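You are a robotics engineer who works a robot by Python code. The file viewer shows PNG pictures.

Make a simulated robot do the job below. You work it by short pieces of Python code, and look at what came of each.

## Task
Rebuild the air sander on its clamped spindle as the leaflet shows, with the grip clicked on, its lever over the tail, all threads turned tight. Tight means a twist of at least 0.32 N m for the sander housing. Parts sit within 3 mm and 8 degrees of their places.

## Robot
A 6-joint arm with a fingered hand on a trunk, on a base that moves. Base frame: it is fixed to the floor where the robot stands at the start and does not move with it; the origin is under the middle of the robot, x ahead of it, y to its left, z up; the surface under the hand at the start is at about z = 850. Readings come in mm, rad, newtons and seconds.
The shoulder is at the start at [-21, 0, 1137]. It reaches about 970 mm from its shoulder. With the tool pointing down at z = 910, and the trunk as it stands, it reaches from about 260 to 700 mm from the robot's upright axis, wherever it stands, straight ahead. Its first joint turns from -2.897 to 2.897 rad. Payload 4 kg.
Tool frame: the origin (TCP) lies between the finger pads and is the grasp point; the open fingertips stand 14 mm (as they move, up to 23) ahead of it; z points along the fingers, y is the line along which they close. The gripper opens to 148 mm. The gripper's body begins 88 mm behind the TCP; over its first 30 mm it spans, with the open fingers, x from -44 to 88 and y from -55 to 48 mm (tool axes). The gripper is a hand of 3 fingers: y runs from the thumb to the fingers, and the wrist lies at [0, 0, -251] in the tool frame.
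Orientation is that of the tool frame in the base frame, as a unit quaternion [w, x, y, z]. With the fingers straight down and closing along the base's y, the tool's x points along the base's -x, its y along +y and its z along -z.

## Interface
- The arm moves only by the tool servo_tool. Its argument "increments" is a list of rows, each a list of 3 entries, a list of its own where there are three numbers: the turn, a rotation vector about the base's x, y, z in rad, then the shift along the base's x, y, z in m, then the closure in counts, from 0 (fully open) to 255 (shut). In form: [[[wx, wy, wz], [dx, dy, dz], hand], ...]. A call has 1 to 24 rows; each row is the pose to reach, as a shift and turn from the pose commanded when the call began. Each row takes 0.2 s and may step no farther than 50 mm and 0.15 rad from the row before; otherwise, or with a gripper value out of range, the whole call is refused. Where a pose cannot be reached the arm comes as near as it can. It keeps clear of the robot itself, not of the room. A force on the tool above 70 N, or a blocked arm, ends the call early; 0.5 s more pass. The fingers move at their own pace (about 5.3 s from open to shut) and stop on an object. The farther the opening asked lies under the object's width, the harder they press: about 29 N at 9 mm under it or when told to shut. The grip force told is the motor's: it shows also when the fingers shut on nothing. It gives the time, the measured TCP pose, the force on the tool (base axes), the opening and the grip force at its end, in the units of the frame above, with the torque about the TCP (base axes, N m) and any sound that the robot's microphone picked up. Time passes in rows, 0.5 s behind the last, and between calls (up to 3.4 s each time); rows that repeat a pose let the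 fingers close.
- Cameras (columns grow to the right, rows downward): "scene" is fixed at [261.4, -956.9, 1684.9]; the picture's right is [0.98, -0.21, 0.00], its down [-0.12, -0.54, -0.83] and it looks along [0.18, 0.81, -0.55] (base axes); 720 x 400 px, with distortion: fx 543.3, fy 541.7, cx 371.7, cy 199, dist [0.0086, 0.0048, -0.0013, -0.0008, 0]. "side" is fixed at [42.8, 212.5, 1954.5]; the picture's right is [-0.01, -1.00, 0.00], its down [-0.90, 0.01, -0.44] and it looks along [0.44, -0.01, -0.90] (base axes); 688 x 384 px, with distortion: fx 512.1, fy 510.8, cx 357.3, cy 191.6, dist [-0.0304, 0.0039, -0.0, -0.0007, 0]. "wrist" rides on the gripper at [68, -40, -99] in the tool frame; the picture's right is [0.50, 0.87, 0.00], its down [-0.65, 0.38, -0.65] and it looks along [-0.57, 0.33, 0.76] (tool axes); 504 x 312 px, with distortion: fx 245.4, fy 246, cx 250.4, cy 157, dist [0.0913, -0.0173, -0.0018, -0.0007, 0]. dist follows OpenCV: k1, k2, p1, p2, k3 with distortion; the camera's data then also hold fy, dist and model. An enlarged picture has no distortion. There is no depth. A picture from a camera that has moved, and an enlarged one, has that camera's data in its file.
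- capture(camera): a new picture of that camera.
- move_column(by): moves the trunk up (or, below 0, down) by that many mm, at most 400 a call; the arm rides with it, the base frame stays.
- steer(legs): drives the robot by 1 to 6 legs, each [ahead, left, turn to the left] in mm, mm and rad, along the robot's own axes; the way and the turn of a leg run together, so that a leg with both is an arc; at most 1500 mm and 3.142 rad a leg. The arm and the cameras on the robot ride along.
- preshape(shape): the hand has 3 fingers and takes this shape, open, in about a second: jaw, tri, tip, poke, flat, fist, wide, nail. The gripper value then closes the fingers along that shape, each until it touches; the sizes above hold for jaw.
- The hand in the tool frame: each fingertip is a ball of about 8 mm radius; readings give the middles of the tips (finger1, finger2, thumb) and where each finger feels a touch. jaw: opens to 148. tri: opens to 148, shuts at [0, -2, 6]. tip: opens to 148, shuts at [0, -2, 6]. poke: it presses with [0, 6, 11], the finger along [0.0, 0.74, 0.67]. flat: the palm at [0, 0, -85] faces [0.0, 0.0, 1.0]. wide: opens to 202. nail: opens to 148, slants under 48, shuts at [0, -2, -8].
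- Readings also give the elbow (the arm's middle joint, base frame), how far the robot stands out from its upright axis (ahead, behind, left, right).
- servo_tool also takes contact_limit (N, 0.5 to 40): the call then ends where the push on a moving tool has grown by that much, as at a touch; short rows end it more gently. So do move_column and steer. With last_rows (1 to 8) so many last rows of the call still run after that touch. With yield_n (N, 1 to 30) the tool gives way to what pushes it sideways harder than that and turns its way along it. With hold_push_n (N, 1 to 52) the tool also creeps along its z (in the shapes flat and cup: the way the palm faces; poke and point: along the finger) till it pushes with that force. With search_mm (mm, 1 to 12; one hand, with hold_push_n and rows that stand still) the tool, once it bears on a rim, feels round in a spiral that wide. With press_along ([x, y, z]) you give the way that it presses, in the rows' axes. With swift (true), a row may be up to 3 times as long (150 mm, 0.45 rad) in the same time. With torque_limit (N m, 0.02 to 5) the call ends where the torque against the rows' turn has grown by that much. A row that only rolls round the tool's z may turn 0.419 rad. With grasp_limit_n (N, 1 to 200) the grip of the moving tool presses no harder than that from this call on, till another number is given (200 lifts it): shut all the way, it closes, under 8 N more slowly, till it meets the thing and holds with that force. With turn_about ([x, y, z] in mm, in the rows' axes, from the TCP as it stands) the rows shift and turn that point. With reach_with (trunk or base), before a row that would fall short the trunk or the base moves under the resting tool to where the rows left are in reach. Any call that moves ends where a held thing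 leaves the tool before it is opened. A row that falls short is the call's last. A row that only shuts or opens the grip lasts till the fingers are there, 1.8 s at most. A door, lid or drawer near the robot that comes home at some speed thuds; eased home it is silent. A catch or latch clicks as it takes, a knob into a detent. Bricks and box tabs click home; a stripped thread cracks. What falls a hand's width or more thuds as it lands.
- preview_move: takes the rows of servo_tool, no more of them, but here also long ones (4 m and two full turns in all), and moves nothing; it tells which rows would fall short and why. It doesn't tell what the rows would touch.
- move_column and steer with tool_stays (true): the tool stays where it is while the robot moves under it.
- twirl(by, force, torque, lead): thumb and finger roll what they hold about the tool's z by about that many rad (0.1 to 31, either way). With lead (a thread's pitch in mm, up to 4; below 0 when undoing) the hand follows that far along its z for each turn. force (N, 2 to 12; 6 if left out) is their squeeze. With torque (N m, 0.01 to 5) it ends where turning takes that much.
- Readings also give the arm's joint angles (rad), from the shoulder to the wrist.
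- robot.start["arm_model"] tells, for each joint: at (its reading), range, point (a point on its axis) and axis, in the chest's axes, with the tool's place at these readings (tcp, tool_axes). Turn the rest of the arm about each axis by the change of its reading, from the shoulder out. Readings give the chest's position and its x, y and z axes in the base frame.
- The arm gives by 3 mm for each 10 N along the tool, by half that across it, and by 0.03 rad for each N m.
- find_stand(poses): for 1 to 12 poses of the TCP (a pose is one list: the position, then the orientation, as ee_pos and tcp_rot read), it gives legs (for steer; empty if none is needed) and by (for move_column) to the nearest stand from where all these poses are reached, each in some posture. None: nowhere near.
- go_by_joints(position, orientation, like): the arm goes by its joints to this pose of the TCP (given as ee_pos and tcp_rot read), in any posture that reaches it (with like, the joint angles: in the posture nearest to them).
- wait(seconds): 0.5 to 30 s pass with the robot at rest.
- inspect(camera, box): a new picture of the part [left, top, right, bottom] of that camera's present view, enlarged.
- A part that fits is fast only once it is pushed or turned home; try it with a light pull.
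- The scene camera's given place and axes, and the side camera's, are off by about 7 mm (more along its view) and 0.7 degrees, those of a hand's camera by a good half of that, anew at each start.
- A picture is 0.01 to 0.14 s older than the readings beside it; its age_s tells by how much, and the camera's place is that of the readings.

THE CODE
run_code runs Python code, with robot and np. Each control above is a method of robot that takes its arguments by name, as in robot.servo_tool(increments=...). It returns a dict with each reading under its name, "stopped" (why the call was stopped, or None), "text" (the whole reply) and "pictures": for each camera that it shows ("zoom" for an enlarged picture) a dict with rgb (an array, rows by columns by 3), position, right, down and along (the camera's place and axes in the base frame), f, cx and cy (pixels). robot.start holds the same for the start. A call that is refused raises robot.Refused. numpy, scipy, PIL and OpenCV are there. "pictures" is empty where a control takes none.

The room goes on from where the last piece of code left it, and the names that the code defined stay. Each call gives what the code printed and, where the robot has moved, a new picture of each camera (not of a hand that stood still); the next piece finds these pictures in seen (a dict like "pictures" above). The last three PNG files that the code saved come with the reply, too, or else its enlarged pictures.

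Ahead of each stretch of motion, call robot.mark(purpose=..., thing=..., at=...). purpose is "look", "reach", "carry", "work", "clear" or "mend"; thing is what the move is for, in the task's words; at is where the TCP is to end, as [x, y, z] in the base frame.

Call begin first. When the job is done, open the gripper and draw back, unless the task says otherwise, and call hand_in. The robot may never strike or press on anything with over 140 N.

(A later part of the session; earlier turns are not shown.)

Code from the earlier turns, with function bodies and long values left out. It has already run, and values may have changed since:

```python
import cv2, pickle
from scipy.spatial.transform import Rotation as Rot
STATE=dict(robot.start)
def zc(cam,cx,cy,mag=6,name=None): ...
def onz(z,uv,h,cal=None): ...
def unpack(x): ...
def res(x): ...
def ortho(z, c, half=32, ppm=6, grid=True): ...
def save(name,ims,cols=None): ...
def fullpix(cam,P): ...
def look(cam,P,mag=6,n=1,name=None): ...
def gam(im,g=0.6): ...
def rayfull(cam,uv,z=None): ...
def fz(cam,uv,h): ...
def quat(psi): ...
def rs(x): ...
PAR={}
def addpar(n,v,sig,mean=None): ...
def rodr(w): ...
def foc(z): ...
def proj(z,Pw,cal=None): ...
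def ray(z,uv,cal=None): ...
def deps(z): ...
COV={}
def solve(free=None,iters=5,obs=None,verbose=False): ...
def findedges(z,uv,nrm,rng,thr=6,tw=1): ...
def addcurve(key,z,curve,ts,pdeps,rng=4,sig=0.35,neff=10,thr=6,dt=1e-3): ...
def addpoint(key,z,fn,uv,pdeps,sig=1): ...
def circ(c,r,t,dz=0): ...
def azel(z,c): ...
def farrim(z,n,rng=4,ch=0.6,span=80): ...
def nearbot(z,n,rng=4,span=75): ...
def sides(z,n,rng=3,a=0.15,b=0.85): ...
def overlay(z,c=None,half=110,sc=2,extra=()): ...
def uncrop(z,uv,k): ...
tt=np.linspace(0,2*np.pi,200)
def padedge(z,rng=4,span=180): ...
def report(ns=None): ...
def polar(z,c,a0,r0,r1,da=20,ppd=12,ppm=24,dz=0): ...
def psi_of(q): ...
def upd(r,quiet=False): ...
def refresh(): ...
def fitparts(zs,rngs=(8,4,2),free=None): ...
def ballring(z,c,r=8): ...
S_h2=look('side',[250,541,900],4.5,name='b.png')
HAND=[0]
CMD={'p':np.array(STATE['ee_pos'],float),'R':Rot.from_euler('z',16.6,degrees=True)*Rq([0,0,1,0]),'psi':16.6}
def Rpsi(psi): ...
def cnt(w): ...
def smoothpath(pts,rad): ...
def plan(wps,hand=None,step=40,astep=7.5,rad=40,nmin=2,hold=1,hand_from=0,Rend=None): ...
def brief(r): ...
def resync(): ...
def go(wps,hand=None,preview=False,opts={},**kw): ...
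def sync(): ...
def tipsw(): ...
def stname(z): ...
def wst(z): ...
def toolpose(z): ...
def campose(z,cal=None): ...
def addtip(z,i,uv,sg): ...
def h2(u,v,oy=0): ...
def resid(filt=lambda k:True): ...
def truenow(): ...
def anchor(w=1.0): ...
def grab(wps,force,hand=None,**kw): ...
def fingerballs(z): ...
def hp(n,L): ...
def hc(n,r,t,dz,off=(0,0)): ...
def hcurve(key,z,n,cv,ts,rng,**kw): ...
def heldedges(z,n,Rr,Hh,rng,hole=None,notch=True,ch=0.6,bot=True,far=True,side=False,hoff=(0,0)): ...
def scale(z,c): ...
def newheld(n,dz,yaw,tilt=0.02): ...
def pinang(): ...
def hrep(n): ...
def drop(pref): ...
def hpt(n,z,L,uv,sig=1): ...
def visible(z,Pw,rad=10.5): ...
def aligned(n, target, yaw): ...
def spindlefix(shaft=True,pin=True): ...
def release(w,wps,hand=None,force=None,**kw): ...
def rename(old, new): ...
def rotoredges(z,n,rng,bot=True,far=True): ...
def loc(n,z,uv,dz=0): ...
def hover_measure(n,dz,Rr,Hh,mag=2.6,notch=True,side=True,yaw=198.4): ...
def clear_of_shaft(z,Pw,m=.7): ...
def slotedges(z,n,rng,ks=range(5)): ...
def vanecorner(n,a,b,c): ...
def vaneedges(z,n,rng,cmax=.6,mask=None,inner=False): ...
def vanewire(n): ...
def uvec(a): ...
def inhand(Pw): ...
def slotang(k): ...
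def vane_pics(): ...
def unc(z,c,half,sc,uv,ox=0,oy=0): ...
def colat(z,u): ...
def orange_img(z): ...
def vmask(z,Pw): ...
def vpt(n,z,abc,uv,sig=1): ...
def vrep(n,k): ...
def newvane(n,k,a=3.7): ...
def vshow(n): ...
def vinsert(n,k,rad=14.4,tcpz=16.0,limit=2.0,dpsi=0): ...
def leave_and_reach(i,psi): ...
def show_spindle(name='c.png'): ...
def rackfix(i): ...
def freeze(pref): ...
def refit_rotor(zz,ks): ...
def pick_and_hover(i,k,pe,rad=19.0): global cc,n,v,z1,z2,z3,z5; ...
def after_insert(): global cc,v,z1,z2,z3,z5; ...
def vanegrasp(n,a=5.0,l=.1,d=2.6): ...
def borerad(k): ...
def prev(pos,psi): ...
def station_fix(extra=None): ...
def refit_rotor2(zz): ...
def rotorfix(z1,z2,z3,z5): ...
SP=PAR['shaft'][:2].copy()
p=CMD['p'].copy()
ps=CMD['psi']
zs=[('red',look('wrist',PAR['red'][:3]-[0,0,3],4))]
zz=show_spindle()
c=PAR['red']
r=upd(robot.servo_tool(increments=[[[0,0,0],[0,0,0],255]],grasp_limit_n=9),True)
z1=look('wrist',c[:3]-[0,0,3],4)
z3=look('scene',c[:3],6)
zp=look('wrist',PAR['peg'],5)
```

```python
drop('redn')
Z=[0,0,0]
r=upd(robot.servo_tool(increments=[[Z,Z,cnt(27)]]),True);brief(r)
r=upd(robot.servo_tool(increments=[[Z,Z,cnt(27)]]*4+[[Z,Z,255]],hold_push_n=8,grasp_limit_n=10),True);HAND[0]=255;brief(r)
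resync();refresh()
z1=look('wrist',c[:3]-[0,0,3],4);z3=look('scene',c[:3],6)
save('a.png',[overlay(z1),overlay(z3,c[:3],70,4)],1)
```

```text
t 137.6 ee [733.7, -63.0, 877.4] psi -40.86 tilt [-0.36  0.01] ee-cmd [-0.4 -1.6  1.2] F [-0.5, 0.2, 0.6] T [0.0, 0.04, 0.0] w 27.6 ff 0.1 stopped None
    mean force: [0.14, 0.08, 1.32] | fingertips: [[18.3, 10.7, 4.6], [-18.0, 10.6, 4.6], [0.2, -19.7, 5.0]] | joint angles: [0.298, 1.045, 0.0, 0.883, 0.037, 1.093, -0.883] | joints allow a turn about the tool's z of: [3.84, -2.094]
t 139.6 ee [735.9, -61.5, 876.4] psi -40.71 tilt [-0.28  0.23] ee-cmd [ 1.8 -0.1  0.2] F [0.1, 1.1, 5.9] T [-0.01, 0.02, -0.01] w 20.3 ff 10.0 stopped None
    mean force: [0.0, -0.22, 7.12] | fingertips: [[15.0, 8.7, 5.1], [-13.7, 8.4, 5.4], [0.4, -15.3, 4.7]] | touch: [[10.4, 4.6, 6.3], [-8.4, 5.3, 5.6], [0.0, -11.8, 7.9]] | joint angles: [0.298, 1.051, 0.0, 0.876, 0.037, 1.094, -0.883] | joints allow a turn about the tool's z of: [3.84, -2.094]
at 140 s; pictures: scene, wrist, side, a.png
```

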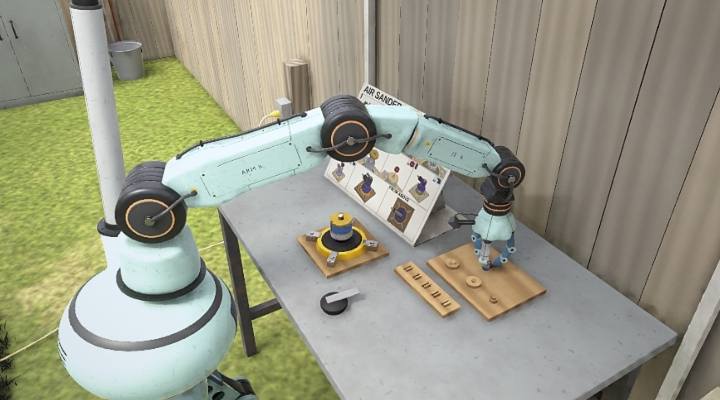

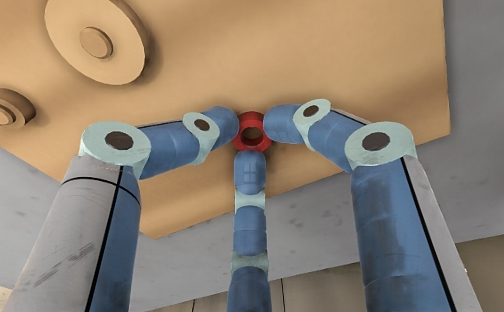

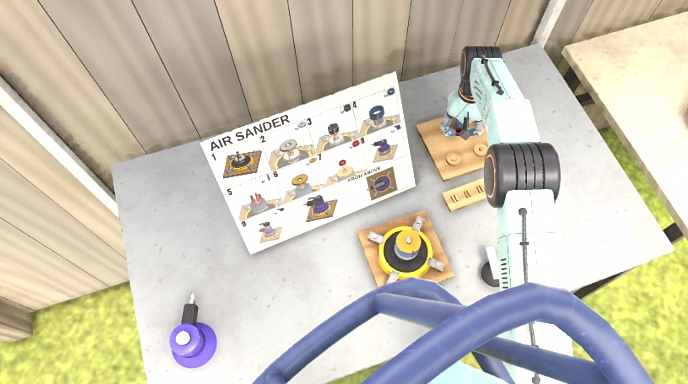

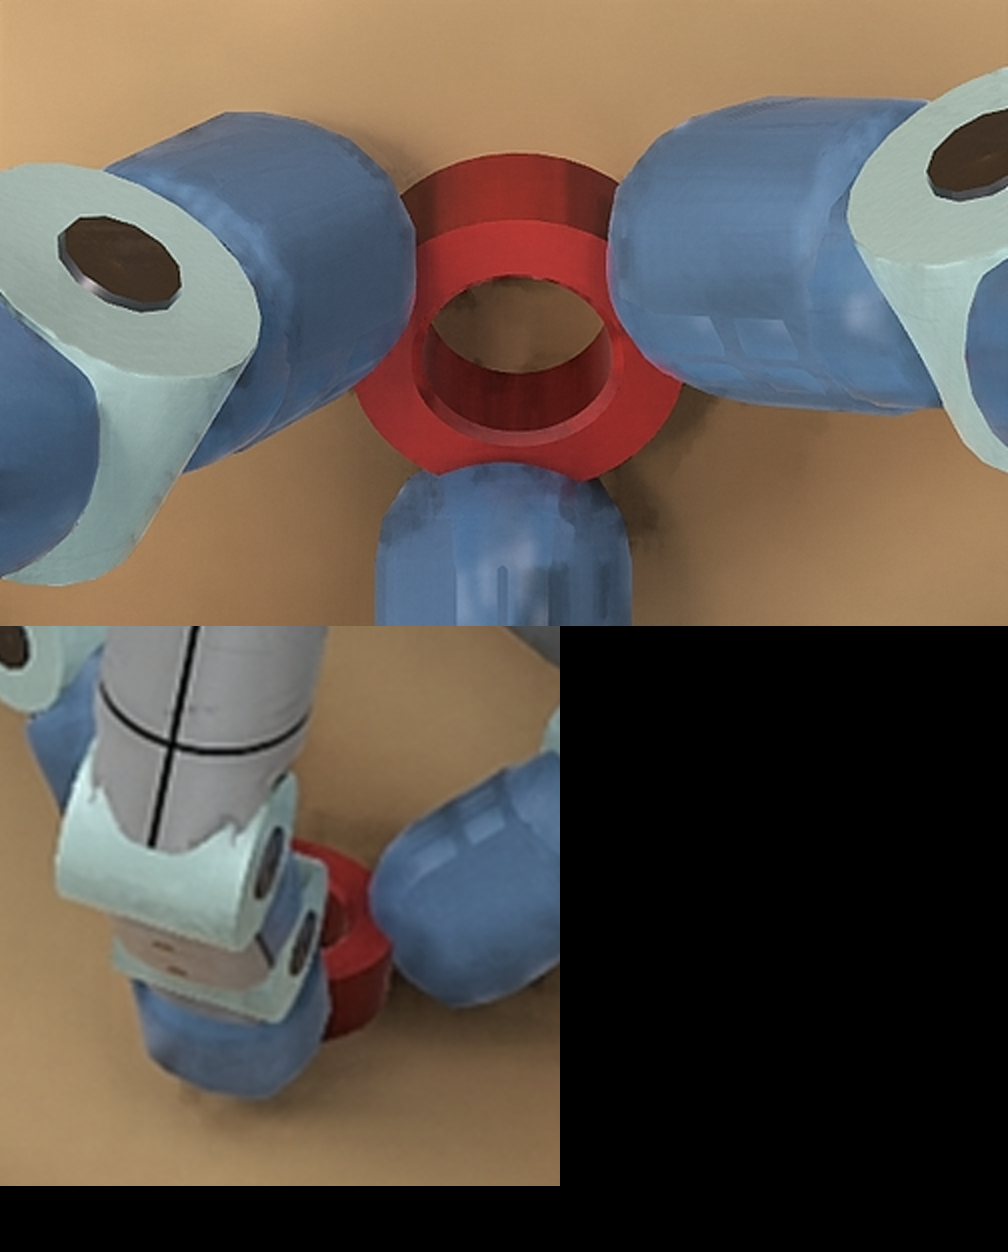

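```python
CMD['p']=np.array([735.,-61.5,874.0]);CMD['psi']=-40.8;CMD['R']=Rot.from_rotvec(np.radians([-.08,-.2,0]))*Rpsi(-40.8)
robot.mark(purpose='carry',thing='bearing (red) onto the spindle',at=[float(SP[0]),float(SP[1]),955])
p=CMD['p'].copy();ps=CMD['psi']
r=go([[p[0],p[1],897,ps]],step=8,hold=0)
refresh()
z1=zc('wrist',252,130,4);z3=look('scene',CMD['p']-[0,0,8],6)
save('a.png',[overlay(z1),overlay(z3,CMD['p']-[0,0,8],70,4)],1)
```

```text
t 140.9 ee [735.0, -61.7, 895.2] psi -40.86 tilt [-0.32  0.12] ee-cmd [ 0.  -0.2 -1.8] F [0.7, 0.2, 0.3] T [0.02, 0.03, 0.02] w 19.0 ff 9.9 stopped None
    fingertips: [[11.1, 5.5, 3.2], [-9.9, 4.8, 3.4], [0.3, -13.1, 3.3]] | touch: [[9.6, 3.9, 11.1], [-8.1, 2.8, 11.6], [-0.2, -12.8, 12.0]] | joint angles: [0.3, 1.019, 0.0, 0.88, 0.037, 1.122, -0.883] | joints allow a turn about the tool's z of: [3.84, -2.094]
at 141 s; pictures: scene, wrist, side, a.png
```

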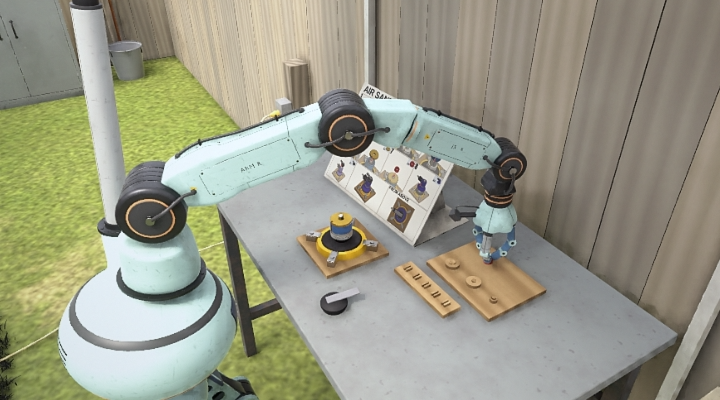

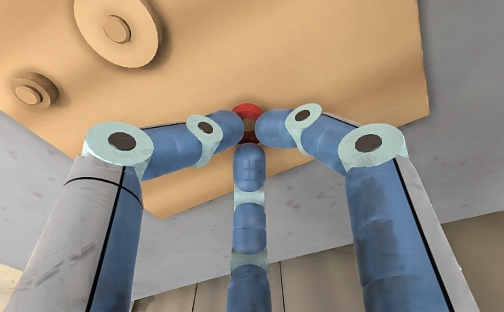

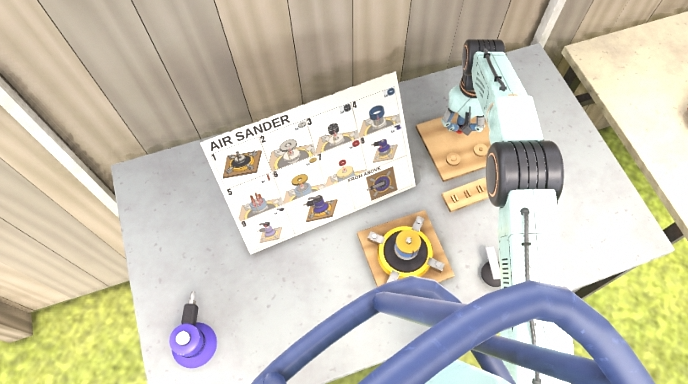

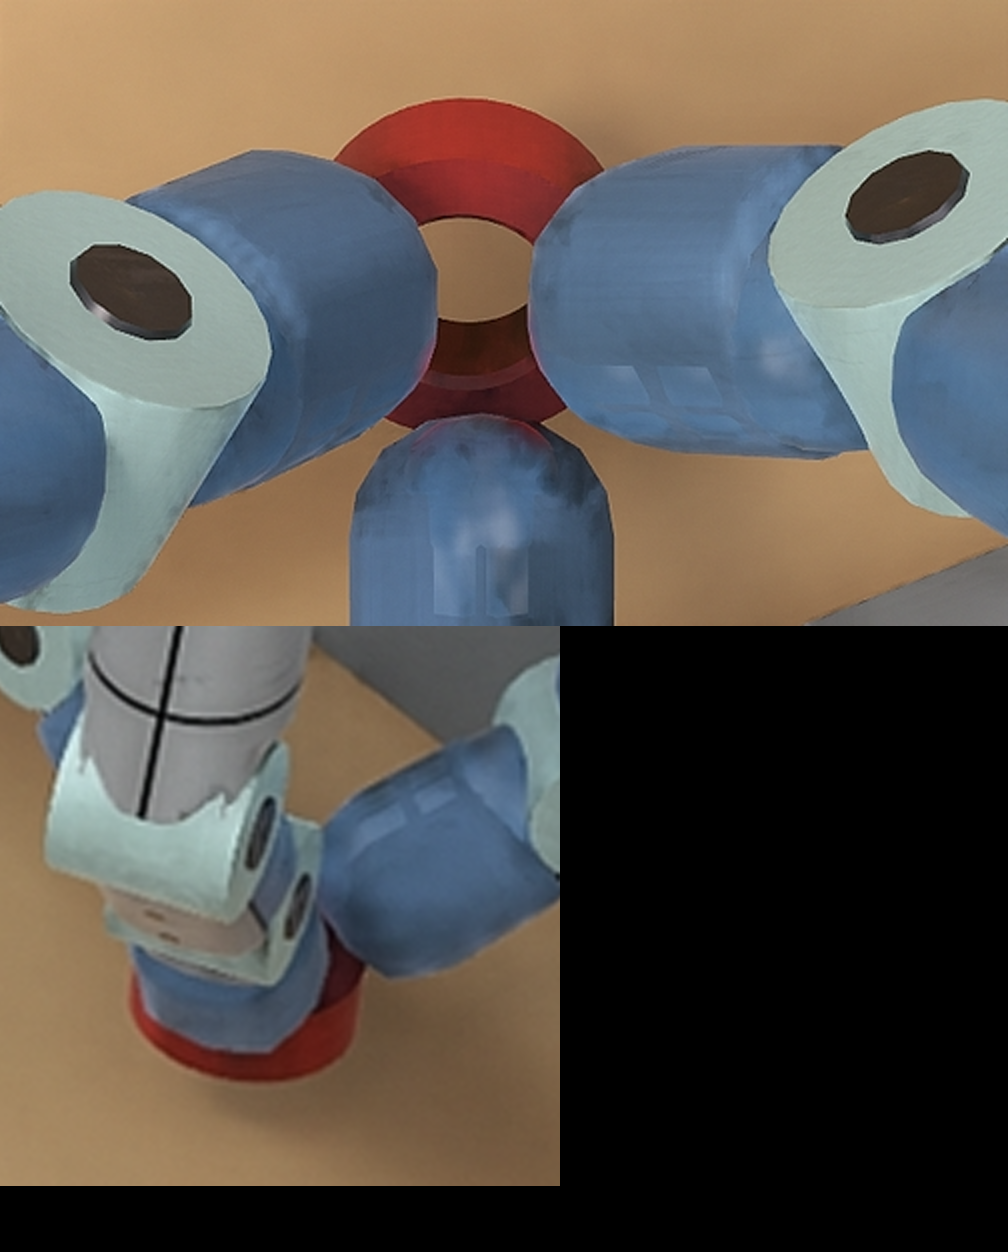

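```python
n='h_red';newheld(n,-10,0,.1)
def ringfit(n,z1,z3,bot,topnear,topfar,holenear,holefar):
    az=azel(z1,PAR[n])[0]
    for nm,uv,rr,a,dz in (('a',bot,11,0,-8.4),('b',topnear,11,0,0),('c',holenear,7.0,0,0),('d',holefar,7.0,np.pi,0)):
        addpoint(n+'_pt'+nm,z1,lambda rr=rr,a=a,dz=dz:hc(n,rr,np.array([az+a]),dz)[0],h2(*uv),[n],1.0)
    solve(iters=3,free=[n])
    for rng in (.6,.3):
        for z in (z1,z3):
            azz=azel(z,PAR[n])[0]
            for nm,cv,ts in (('bot',lambda t:hc(n,11,t,-8.4),azz+np.radians(np.linspace(-70,70,50))),('far',lambda t:hc(n,11,t,0),azz+np.radians(np.linspace(95,265,60)))):
                u=proj(z,cv(ts));cen=proj(z,hp(n,[0,0,-4]));ui=u+(cen-u)/np.linalg.norm(cen-u,axis=1,keepdims=True)*max(2.5,.7*scale(z,PAR[n]));ci=colat(z,ui)
                ok=(ci[:,0]>2*ci[:,1])&(ci[:,0]>2*ci[:,2])
                if ok.sum()>3: addcurve(n+'_'+nm,z,cv,ts[ok],[n],max(2,rng*scale(z,PAR[n])))
        solve(iters=3,free=[n])
    hrep(n);print('in hand',inhand(PAR[n][:3]))
ringfit(n,z1,z3,(471,98),(472,158),None,(473,216),(476,390))
z4=look('scene',CMD['p']-[0,0,8],6,n=4)
save('a.png',[overlay(z1),gam(overlay(z4,CMD['p']-[0,0,8],45,7,extra=[hc(n,11,tt,0)]),.7)],1)
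```

```text
h_red centre [733.12 -62.64 884.96] tilt(rotvec deg) [-2.65  2.39] yaw 0.0 sd [0.07 0.06 0.12] [0.62 0.34 5.73] 
  rel TCP [ -1.88  -0.94 -10.24] rel shaft [ 317.64 -154.55  -65.5 ] pin ang 198.41 true TCP [735.  -61.7 895.2] true-cmd [ 0.  -0.2 -1.8] tool tilt [-0.12 -0.32 -0.06]
in hand [ 1.73 -1.27 10.23]
at 141 s; pictures: a.png
```

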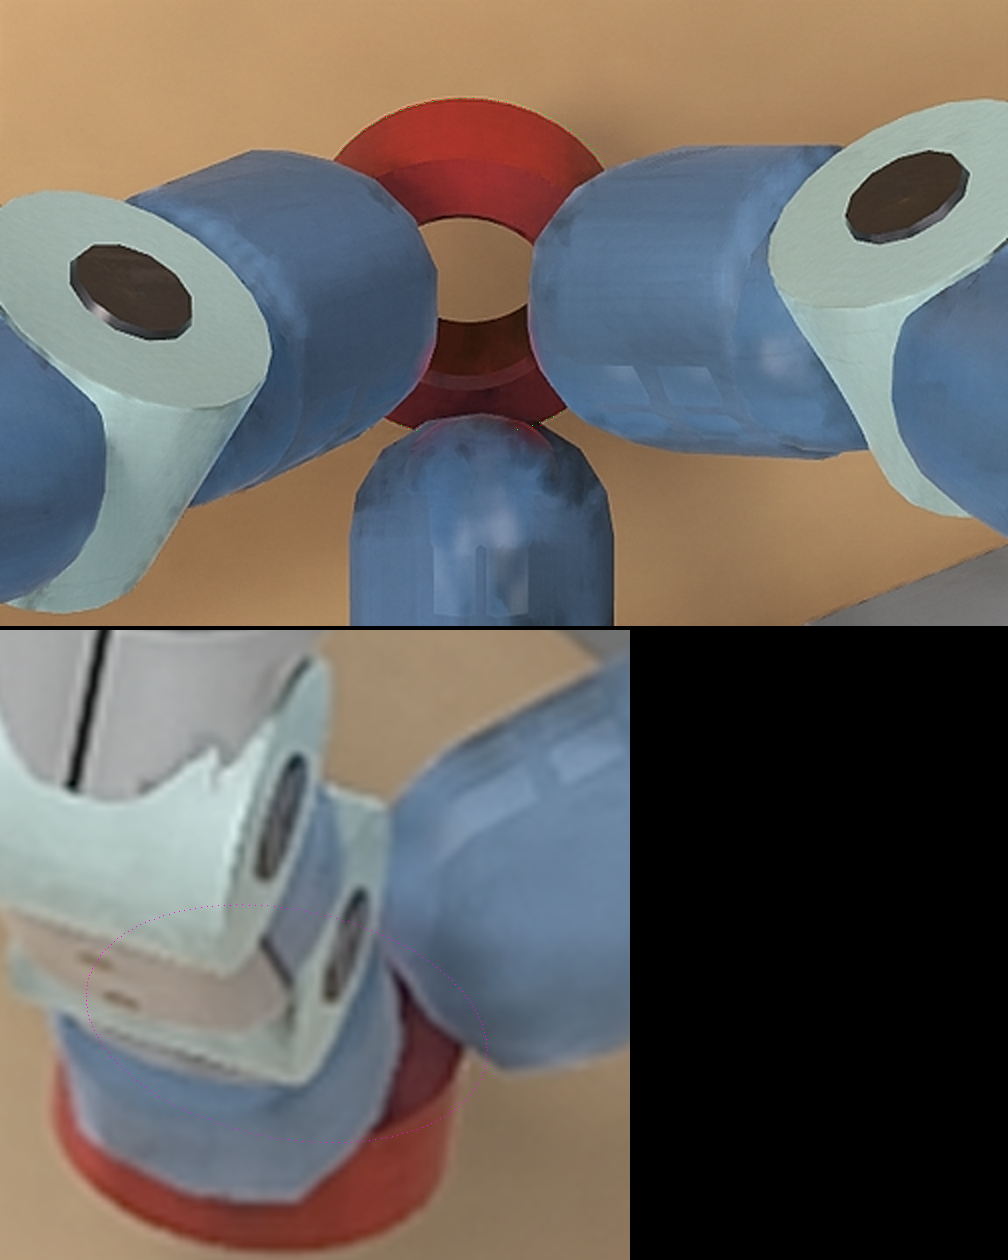

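```python
z1a=z1
r=upd(robot.wait(seconds=1.5),True);brief(r)
refresh();z1=zc('wrist',252,130,4)
def shift(a,b,box):
    g=lambda z:z['rgb'][box[1]:box[3],box[0]:box[2],1].astype(np.float32)
    W=np.eye(2,3,dtype=np.float32);_,W=cv2.findTransformECC(g(a),g(b),W,cv2.MOTION_TRANSLATION);return W[:,2]
print('ring px',shift(z1a,z1,(190,35,285,75)),'fingers',shift(z1a,z1,(20,110,110,180)),shift(z1a,z1,(410,60,495,130)),shift(z1a,z1,(160,215,320,300)),'px/mm',scale(z1,PAR[n]))
save('a.png',overlay(z1))
```

```text
t 142.4 ee [734.9, -61.7, 894.9] psi -40.86 tilt [-0.32  0.12] ee-cmd [-0.1 -0.2 -2.1] F [0.2, -0.8, -0.1] T [0.0, -0.02, 0.01] w 18.9 ff 9.9 stopped None
    mean force: [-0.04, 0.2, -0.13] | fingertips: [[11.1, 5.5, 3.2], [-9.9, 4.8, 3.4], [0.3, -13.1, 3.3]] | touch: [[10.1, 4.2, 12.6], [-7.8, 3.2, 12.7], [0.6, -12.7, 12.5]] | joint angles: [0.3, 1.019, 0.0, 0.88, 0.037, 1.122, -0.883]
ring px [-0.21 -0.04] fingers [-0.05 -0.06] [ 2.96 -1.55] [-0.11 -0.16] px/mm 7.490459135751543
at 142 s; pictures: scene, wrist, side, a.png
```

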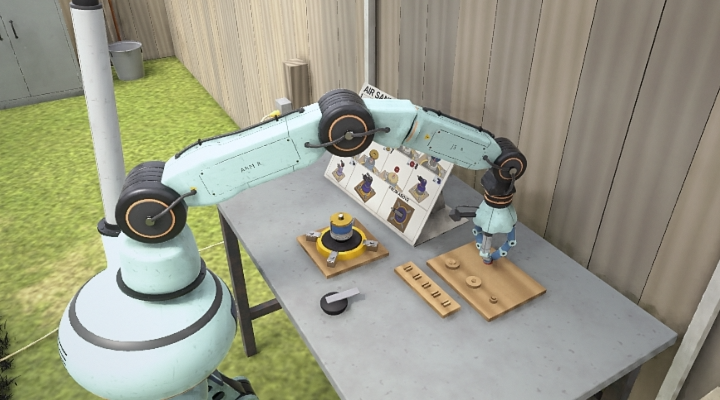

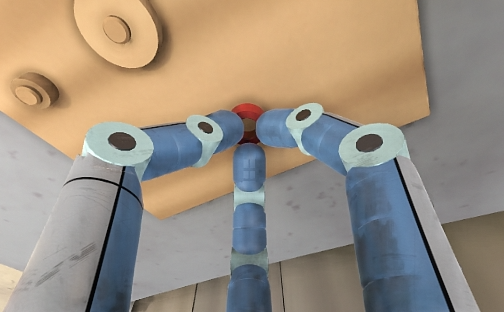

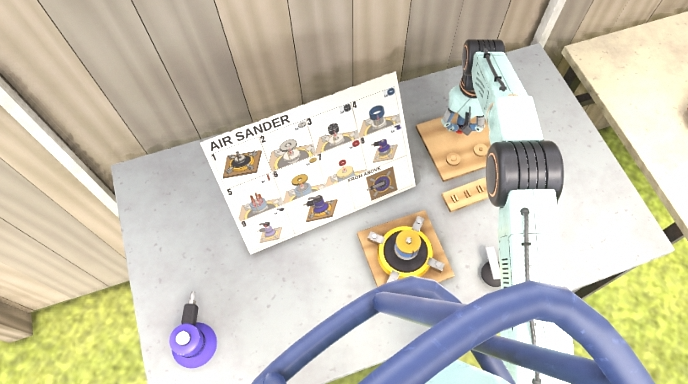

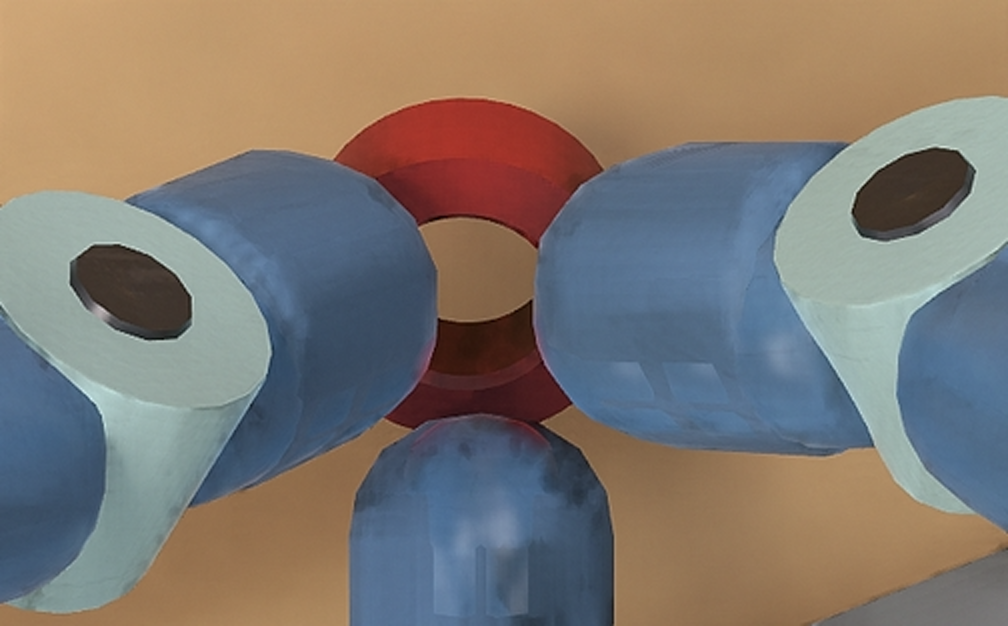

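```python
CMD['p'][2]-=1.8
p=CMD['p'].copy();ps=CMD['psi'];TILT=np.radians([2.65-.1,-2.39-.25,0])*.9
T=np.array([SP[0]+1.45,SP[1]+.47])
r=go([[p[0]-5,p[1],920,ps],[560,-10,985,ps],[T[0],T[1],995,ps],[T[0],T[1],974.5,ps]],rad=[20,80,18],step=26,Rend=TILT)
refresh();drop('h_red')
z2=station_fix()
z1=zc('wrist',252,115,4);z3=look('scene',[SP[0],SP[1],950],6)
save('a.png',[overlay(z1),overlay(z3,np.array([SP[0],SP[1],955]),70,4)],1)
```

```text
t 146.3 ee [415.8, 92.8, 974.7] psi -40.86 tilt [-2.33 -2.31] ee-cmd [-1.13  0.42  0.2 ] F [0.4, -0.9, 0.8] T [0.0, -0.02, 0.0] w 18.9 ff 9.2 stopped None
    fingertips: [[11.1, 5.5, 3.2], [-9.9, 4.8, 3.4], [0.3, -13.1, 3.3]] | touch: [[10.7, 4.4, 12.2], [-8.2, 2.9, 12.9], [0.4, -13.7, 11.9]] | joint angles: [-0.084, 0.182, 0.0, 2.211, 0.021, 0.576, -0.503] | joints allow a turn about the tool's z of: [3.491, -2.443]
at 146 s; pictures: scene, wrist, side, a.png
```

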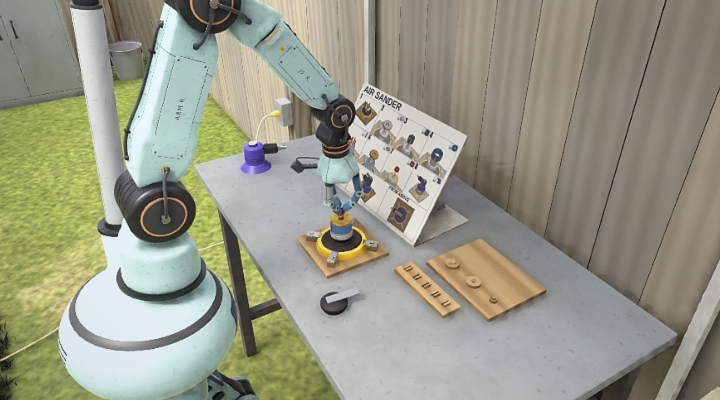

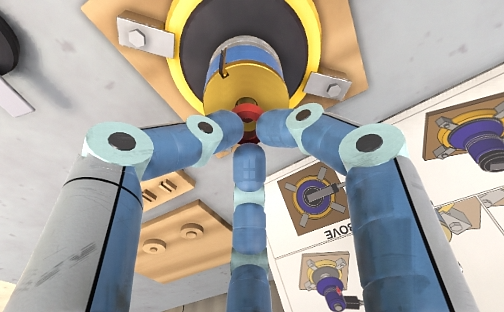

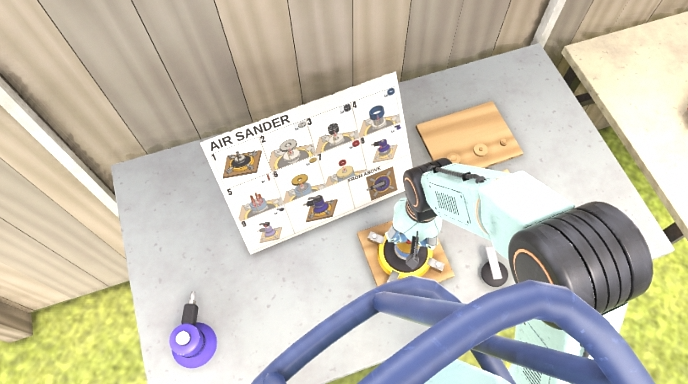

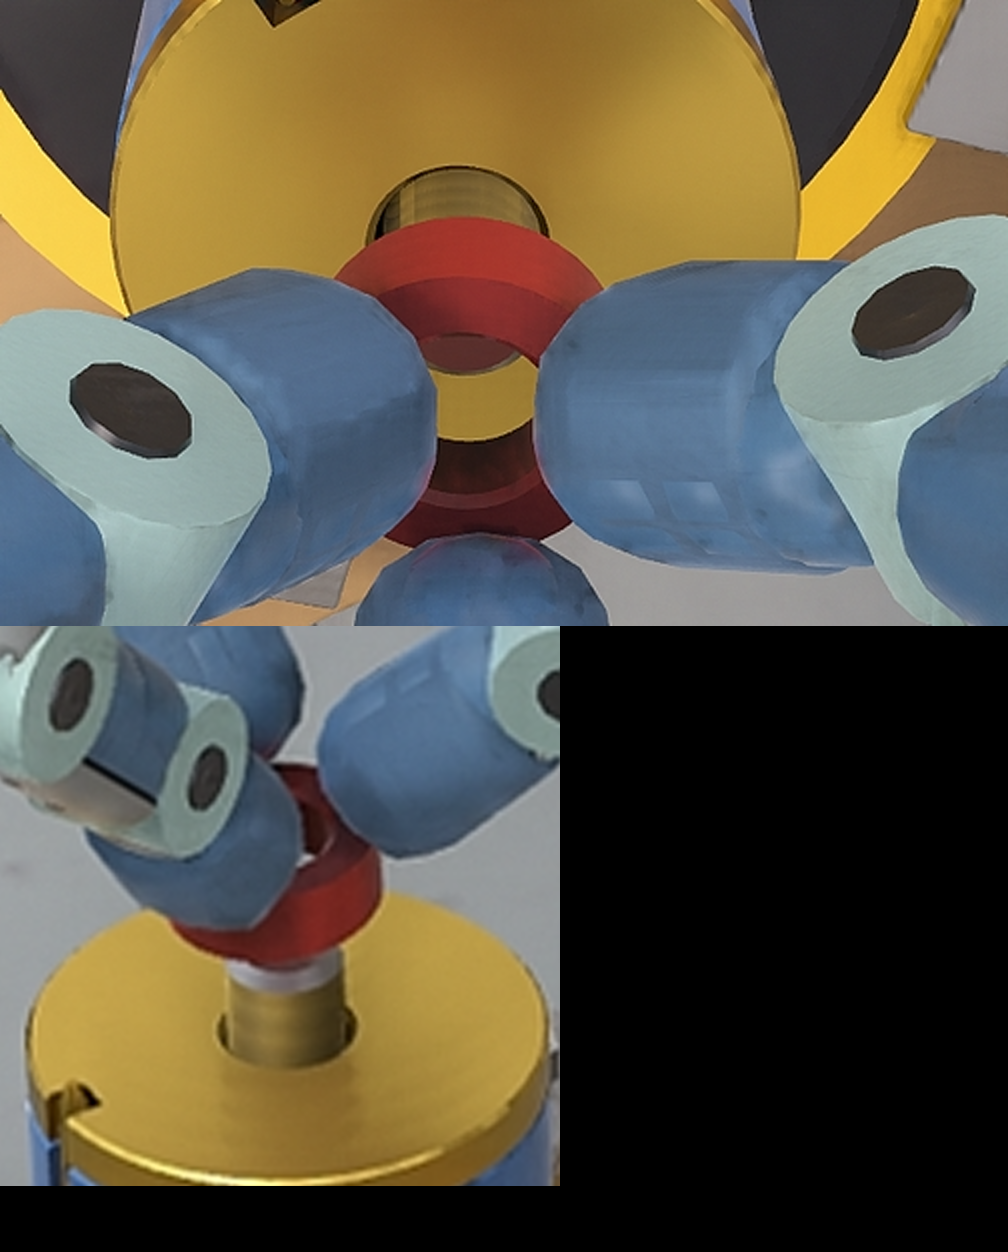

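```python
for rng in (.6,.3):
    heldedges(z2,'gs',26.07,6,max(2,rng*scale(z2,PAR['gs'])),notch=False,far=False);solve(iters=2,free=[wst(z2)])
newheld(n,-10.4,0,.1);ringfit(n,z1,z3,(471,216),(472,277),None,(473,335),(476,509))
b=hp(n,[0,0,-8.4]);print('bottom rel shaft',b-PAR['shaft'][:3])
d=PAR['shaft'][:3]-b;assert np.linalg.norm(d[:2])<2.5
p=CMD['p'].copy();ps=CMD['psi'];dz=PAR['gs'][2]-b[2]
r=go([[p[0]+d[0],p[1]+d[1],p[2]-2,ps],[p[0]+d[0],p[1]+d[1],p[2]+dz-.7,ps]],step=2.5,rad=1,opts=dict(contact_limit=4),hold=2,Rend=TILT)
refresh()
z1=zc('wrist',252,115,4);z3=look('scene',[SP[0],SP[1],950],6)
save('a.png',[overlay(z1),overlay(z3,np.array([SP[0],SP[1],948]),70,4)],1)
```

```text
h_red centre [414.31  91.73 965.2 ] tilt(rotvec deg) [ 1.31 -0.33] yaw 0.0 sd [0.04 0.05 0.06] [0.4  0.37 5.73] 
  rel TCP [ -1.62  -0.65 -10.24] rel shaft [-1.17 -0.18 14.74] pin ang 198.41 true TCP [415.93  92.38 975.44] true-cmd [-1.01  0.    0.94] tool tilt [ 2.29 -2.42 -0.06]
in hand [ 1.81 -1.42 10.13]
bottom rel shaft [-1.13  0.01  6.34]
t 148.8 ee [417.6, 92.8, 960.4] psi -40.86 tilt [-2.33 -2.31] ee-cmd [0. 0. 0.] F [-0.2, 0.3, -1.0] T [-0.05, 0.04, 0.0] w 19.4 ff 9.8 stopped stopped in row 10: the force on the tool changed by as much as was asked; the commanded pose now lies on the row's line, as far along as the tool got
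    fingertips: [[11.1, 5.5, 3.2], [-10.1, 5.8, 2.6], [-0.8, -12.8, 2.8]] | touch: [[10.0, 3.9, 11.8], [-8.0, 4.0, 12.5], [-0.8, -12.4, 11.6]] | joint angles: [-0.082, 0.218, 0.0, 2.218, 0.024, 0.532, -0.508] | joints allow a turn about the tool's z of: [3.491, -2.443] | heard: snap | stopped in row 10: the force on the tool changed by as much as was asked; the commanded pose now lies on the row's line, as far along as the tool got
at 149 s; pictures: scene, wrist, side, a.png
```

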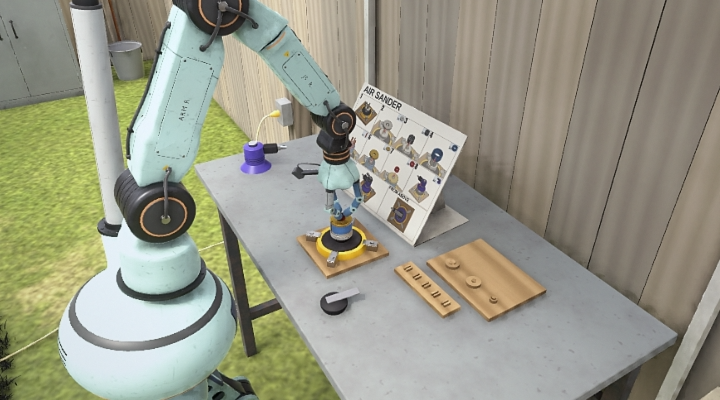

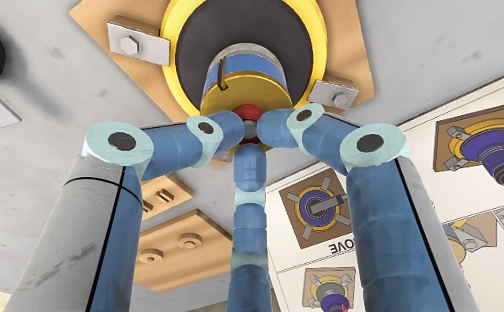

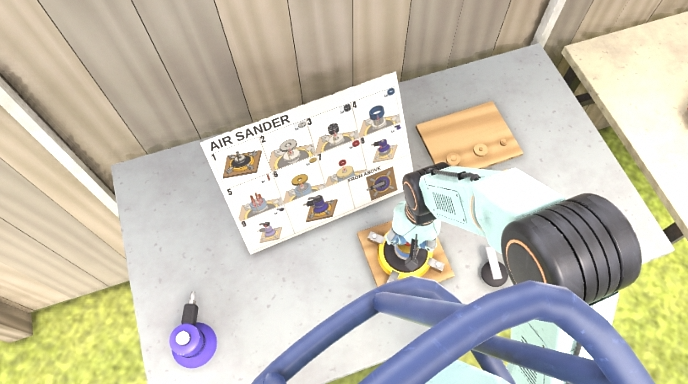

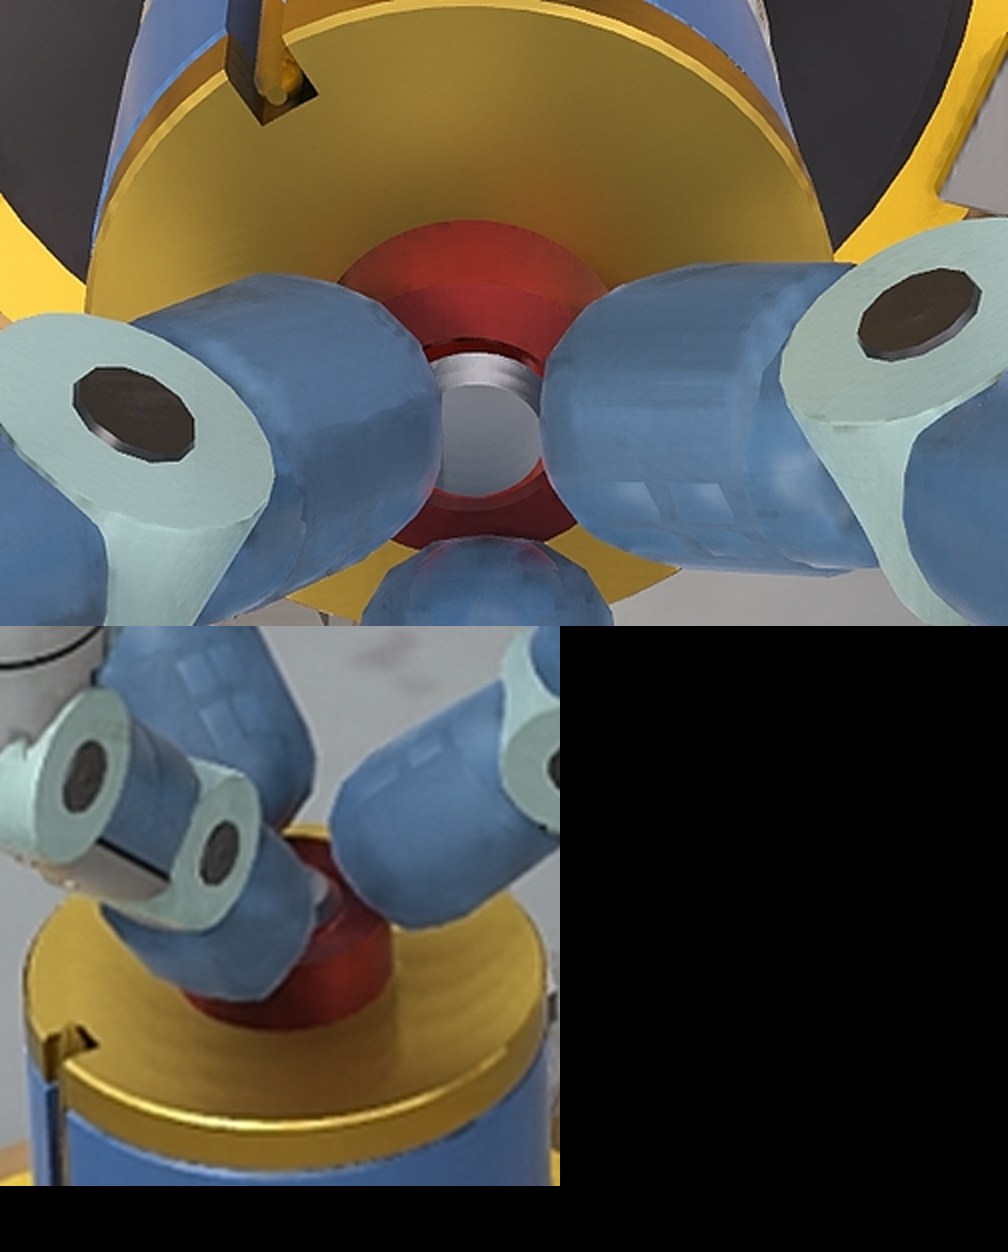

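```python
drop('h_red');z2=station_fix()
newheld(n,-10.4,0,.1);ringfit(n,z1,z3,(476,219),(476,284),None,(477,340),(481,510))
print('bottom over gold',hp(n,[0,0,-8.4])[2]-PAR['gs'][2])
anchor(1)
robot.mark(purpose='work',thing='bearing (red): press home and check',at=[float(x) for x in CMD['p']])
p=CMD['p'].copy();ps=CMD['psi'];TL=(CMD['R']*Rpsi(ps).inv()).as_rotvec()
r=go([[p[0],p[1],p[2]-3.0,ps]],step=1.5,hold=2,Rend=TL)
r=go([[p[0],p[1],p[2]+0.9,ps]],step=2,hold=2,Rend=TL)
refresh()
z1=zc('wrist',252,115,4);z3=look('scene',[SP[0],SP[1],950],6)
save('a.png',[overlay(z1),overlay(z3,np.array([SP[0],SP[1],948]),70,4)],1)
```

```text
h_red centre [415.62  91.89 949.26] tilt(rotvec deg) [0.21 1.34] yaw 0.0 sd [0.04 0.05 0.06] [0.36 0.31 5.73] 
  rel TCP [ -1.22  -0.32 -10.33] rel shaft [ 0.13 -0.02 -1.2 ] pin ang 198.41 true TCP [416.83  92.21 959.59] true-cmd [-0.77 -0.59 -0.81] tool tilt [ 2.3 -2.3  0. ]
in hand [ 1.46 -1.02 10.25]
bottom over gold -0.0590909674700697
t 150.3 ee [417.6, 92.7, 960.2] psi -40.86 tilt [-2.33 -2.31] ee-cmd [0.77 0.49 3.61] F [-3.4, 0.1, 8.4] T [-0.03, 0.04, -0.02] w 19.6 ff 9.8 stopped None
    mean force: [-2.67, 0.48, 8.79] | fingertips: [[11.1, 5.5, 3.2], [-10.1, 5.8, 2.6], [-0.8, -12.8, 2.8]] | touch: [[11.3, 3.8, 11.9], [-8.1, 4.0, 11.9], [0.5, -12.7, 12.5]] | joint angles: [-0.08, 0.22, 0.0, 2.217, 0.026, 0.531, -0.51] | joints allow a turn about the tool's z of: [3.491, -2.443]
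t 151.6 ee [417.9, 93.0, 960.9] psi -40.86 tilt [-2.33 -2.31] ee-cmd [1.07 0.79 0.41] F [-0.4, -0.3, -2.3] T [-0.05, 0.02, -0.03] w 19.3 ff 10.2 stopped None
    mean force: [-0.39, -0.04, -2.62] | fingertips: [[11.1, 5.5, 3.2], [-10.1, 5.8, 2.6], [0.1, -13.2, 3.3]] | touch: [[10.2, 3.8, 11.8], [-8.2, 3.6, 11.8], [-0.4, -13.3, 11.1]] | joint angles: [-0.082, 0.218, 0.0, 2.218, 0.024, 0.532, -0.506] | joints allow a turn about the tool's z of: [3.491, -2.443]
at 152 s; pictures: scene, wrist, side, a.png
```

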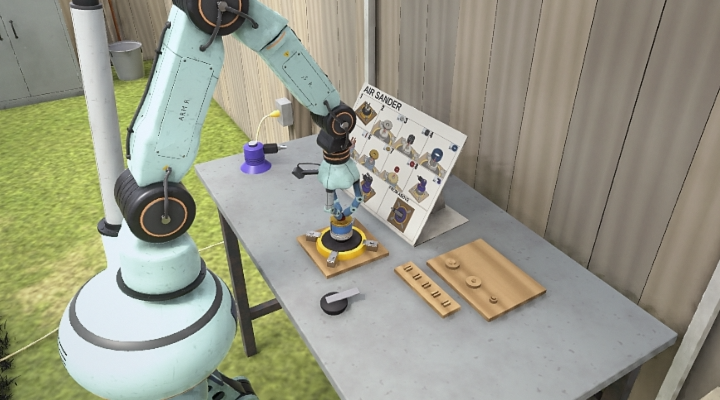

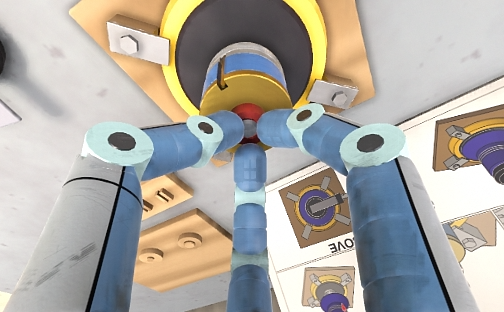

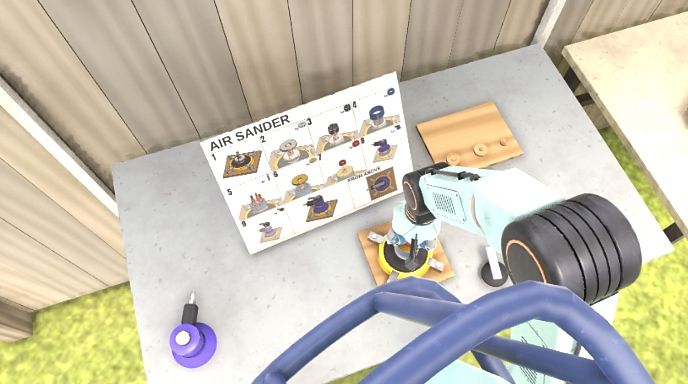

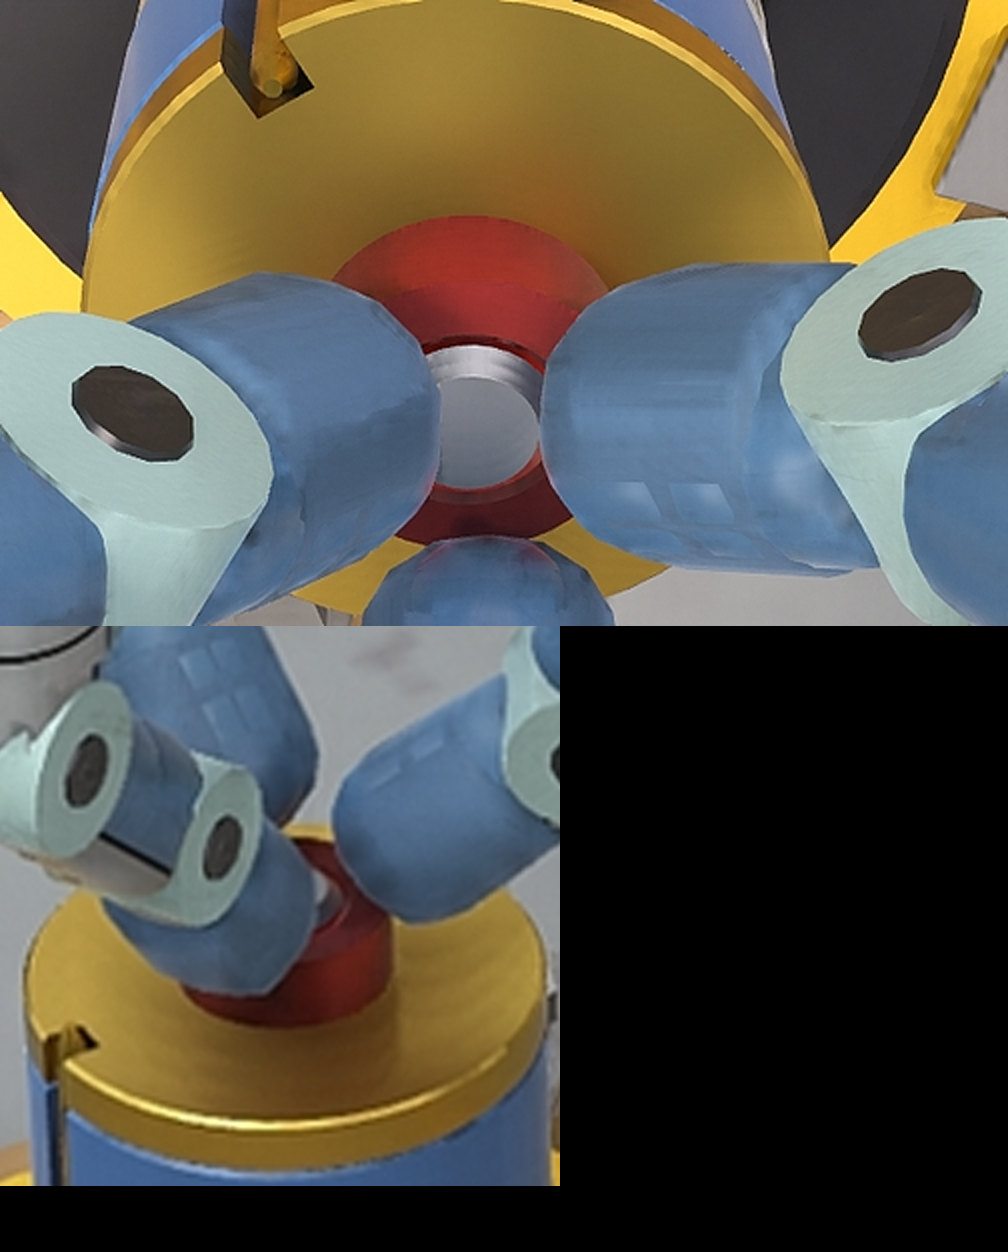

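```python
drop('h_red')
print(PAR['house'],PAR['tailtip'])
HS=look('side',[255,542,895],4.6,n=2);HC=look('scene',[255,542,895],6,n=2)
c=PAR['house']
# dims: stud R, body R, body top dz, skirt R, skirt bottom dz
addpar('hdim',[14,30,-9,47,-82],[2,2,3,3,3])
addpar('H0',list(c)+[0,0,0],[3,3,3,1e-5,1e-5,1e-5])
def purple(cl): return (cl[:,2]>1.25*cl[:,1])&(cl[:,0]>1.02*cl[:,1])
def houseedges(z,n,rng,usefing=True,stud=True):
    az,el=azel(z,PAR[n]);D=lambda:PAR['hdim'];s=scale(z,PAR[n]);d=campose(z)[0]-PAR[n][:3]
    items=[('far',lambda t:hc(n,D()[1],t,D()[2]),az+np.radians(np.linspace(100,260,70)),True),
           ('skirt',lambda t:hc(n,D()[3],t,D()[4]),az+np.radians(np.linspace(-85,85,80)),True)]
    for sg in (-1,1):
        an=az+sg*np.arccos(D()[1]/np.hypot(d[0],d[1]))
        items.append(('side%d'%sg,lambda t,an=an:hc(n,D()[1],an+0*t,D()[2]-t),np.linspace(3,22,20),True))
    if stud: items.append(('stud',lambda t:hc(n,D()[0],t,-.7),az+np.radians(np.linspace(110,250,40)),False))
    for nm,cv,ts,chk in items:
        Pw=cv(ts);ok=visible(z,Pw,11.5) if usefing else np.ones(len(ts),bool)
        if chk:
            cen=hp(n,[0,0,0]);Pi=Pw.copy();Pi[:,:2]+=(cen[:2]-Pw[:,:2])*(rng+2)/np.linalg.norm(cen[:2]-Pw[:,:2],axis=1,keepdims=True);ok&=purple(colat(z,proj(z,Pi)))
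        if ok.sum()>3: addcurve(n+'_'+nm,z,cv,ts[ok],[n,'hdim'],max(2,rng*s),neff=4 if 'side' in nm else 10,sig=.5)
for rng in (2.5,1.5,.8,.6):
    for z in (HS,HC): houseedges(z,'H0',rng,False)
    solve(iters=3,free=['H0','hdim'])
print(PAR['H0'],PAR['hdim']);resid(lambda k:k[0].startswith('H0'))
save('a.png',[overlay(z,np.array([255,542,895]),175,2) for z in (HS,HC)])
print([onz(S_h2,uv,922)-PAR['H0'][:3] for uv in [(311,168),(322,88),(372,90),(364,172)]])
```

```text
[224.6  543.98 933.24] [323.22 541.13 909.69]
[224.68 543.98 934.9    0.    -0.     0.  ] [ 12.73  29.68 -11.89  46.95 -83.15]
('H0_far', 302) 69 rms 0.31 med 0.06; ('H0_skirt', 302) 67 rms 0.54 med -0.28; ('H0_side-1', 302) 20 rms 1.37 med -1.43; ('H0_side1', 302) 19 rms 0.42 med 0.26; ('H0_stud', 302) 40 rms 0.23 med 0.05; ('H0_far', 303) 45 rms 1.14 med 0.00; ('H0_skirt', 303) 80 rms 0.72 med 0.04; ('H0_side-1', 303) 20 rms 0.70 med 0.69; ('H0_side1', 303) 16 rms 2.10 med -1.77; ('H0_stud', 303) 38 rms 0.62 med 0.02; 
[array([ 32.14,   9.31, -12.9 ]), array([ 68.38,   9.01, -12.9 ]), array([ 67.04, -13.97, -12.9 ]), array([ 29.91, -14.77, -12.9 ])]
at 152 s; pictures: a.png
```

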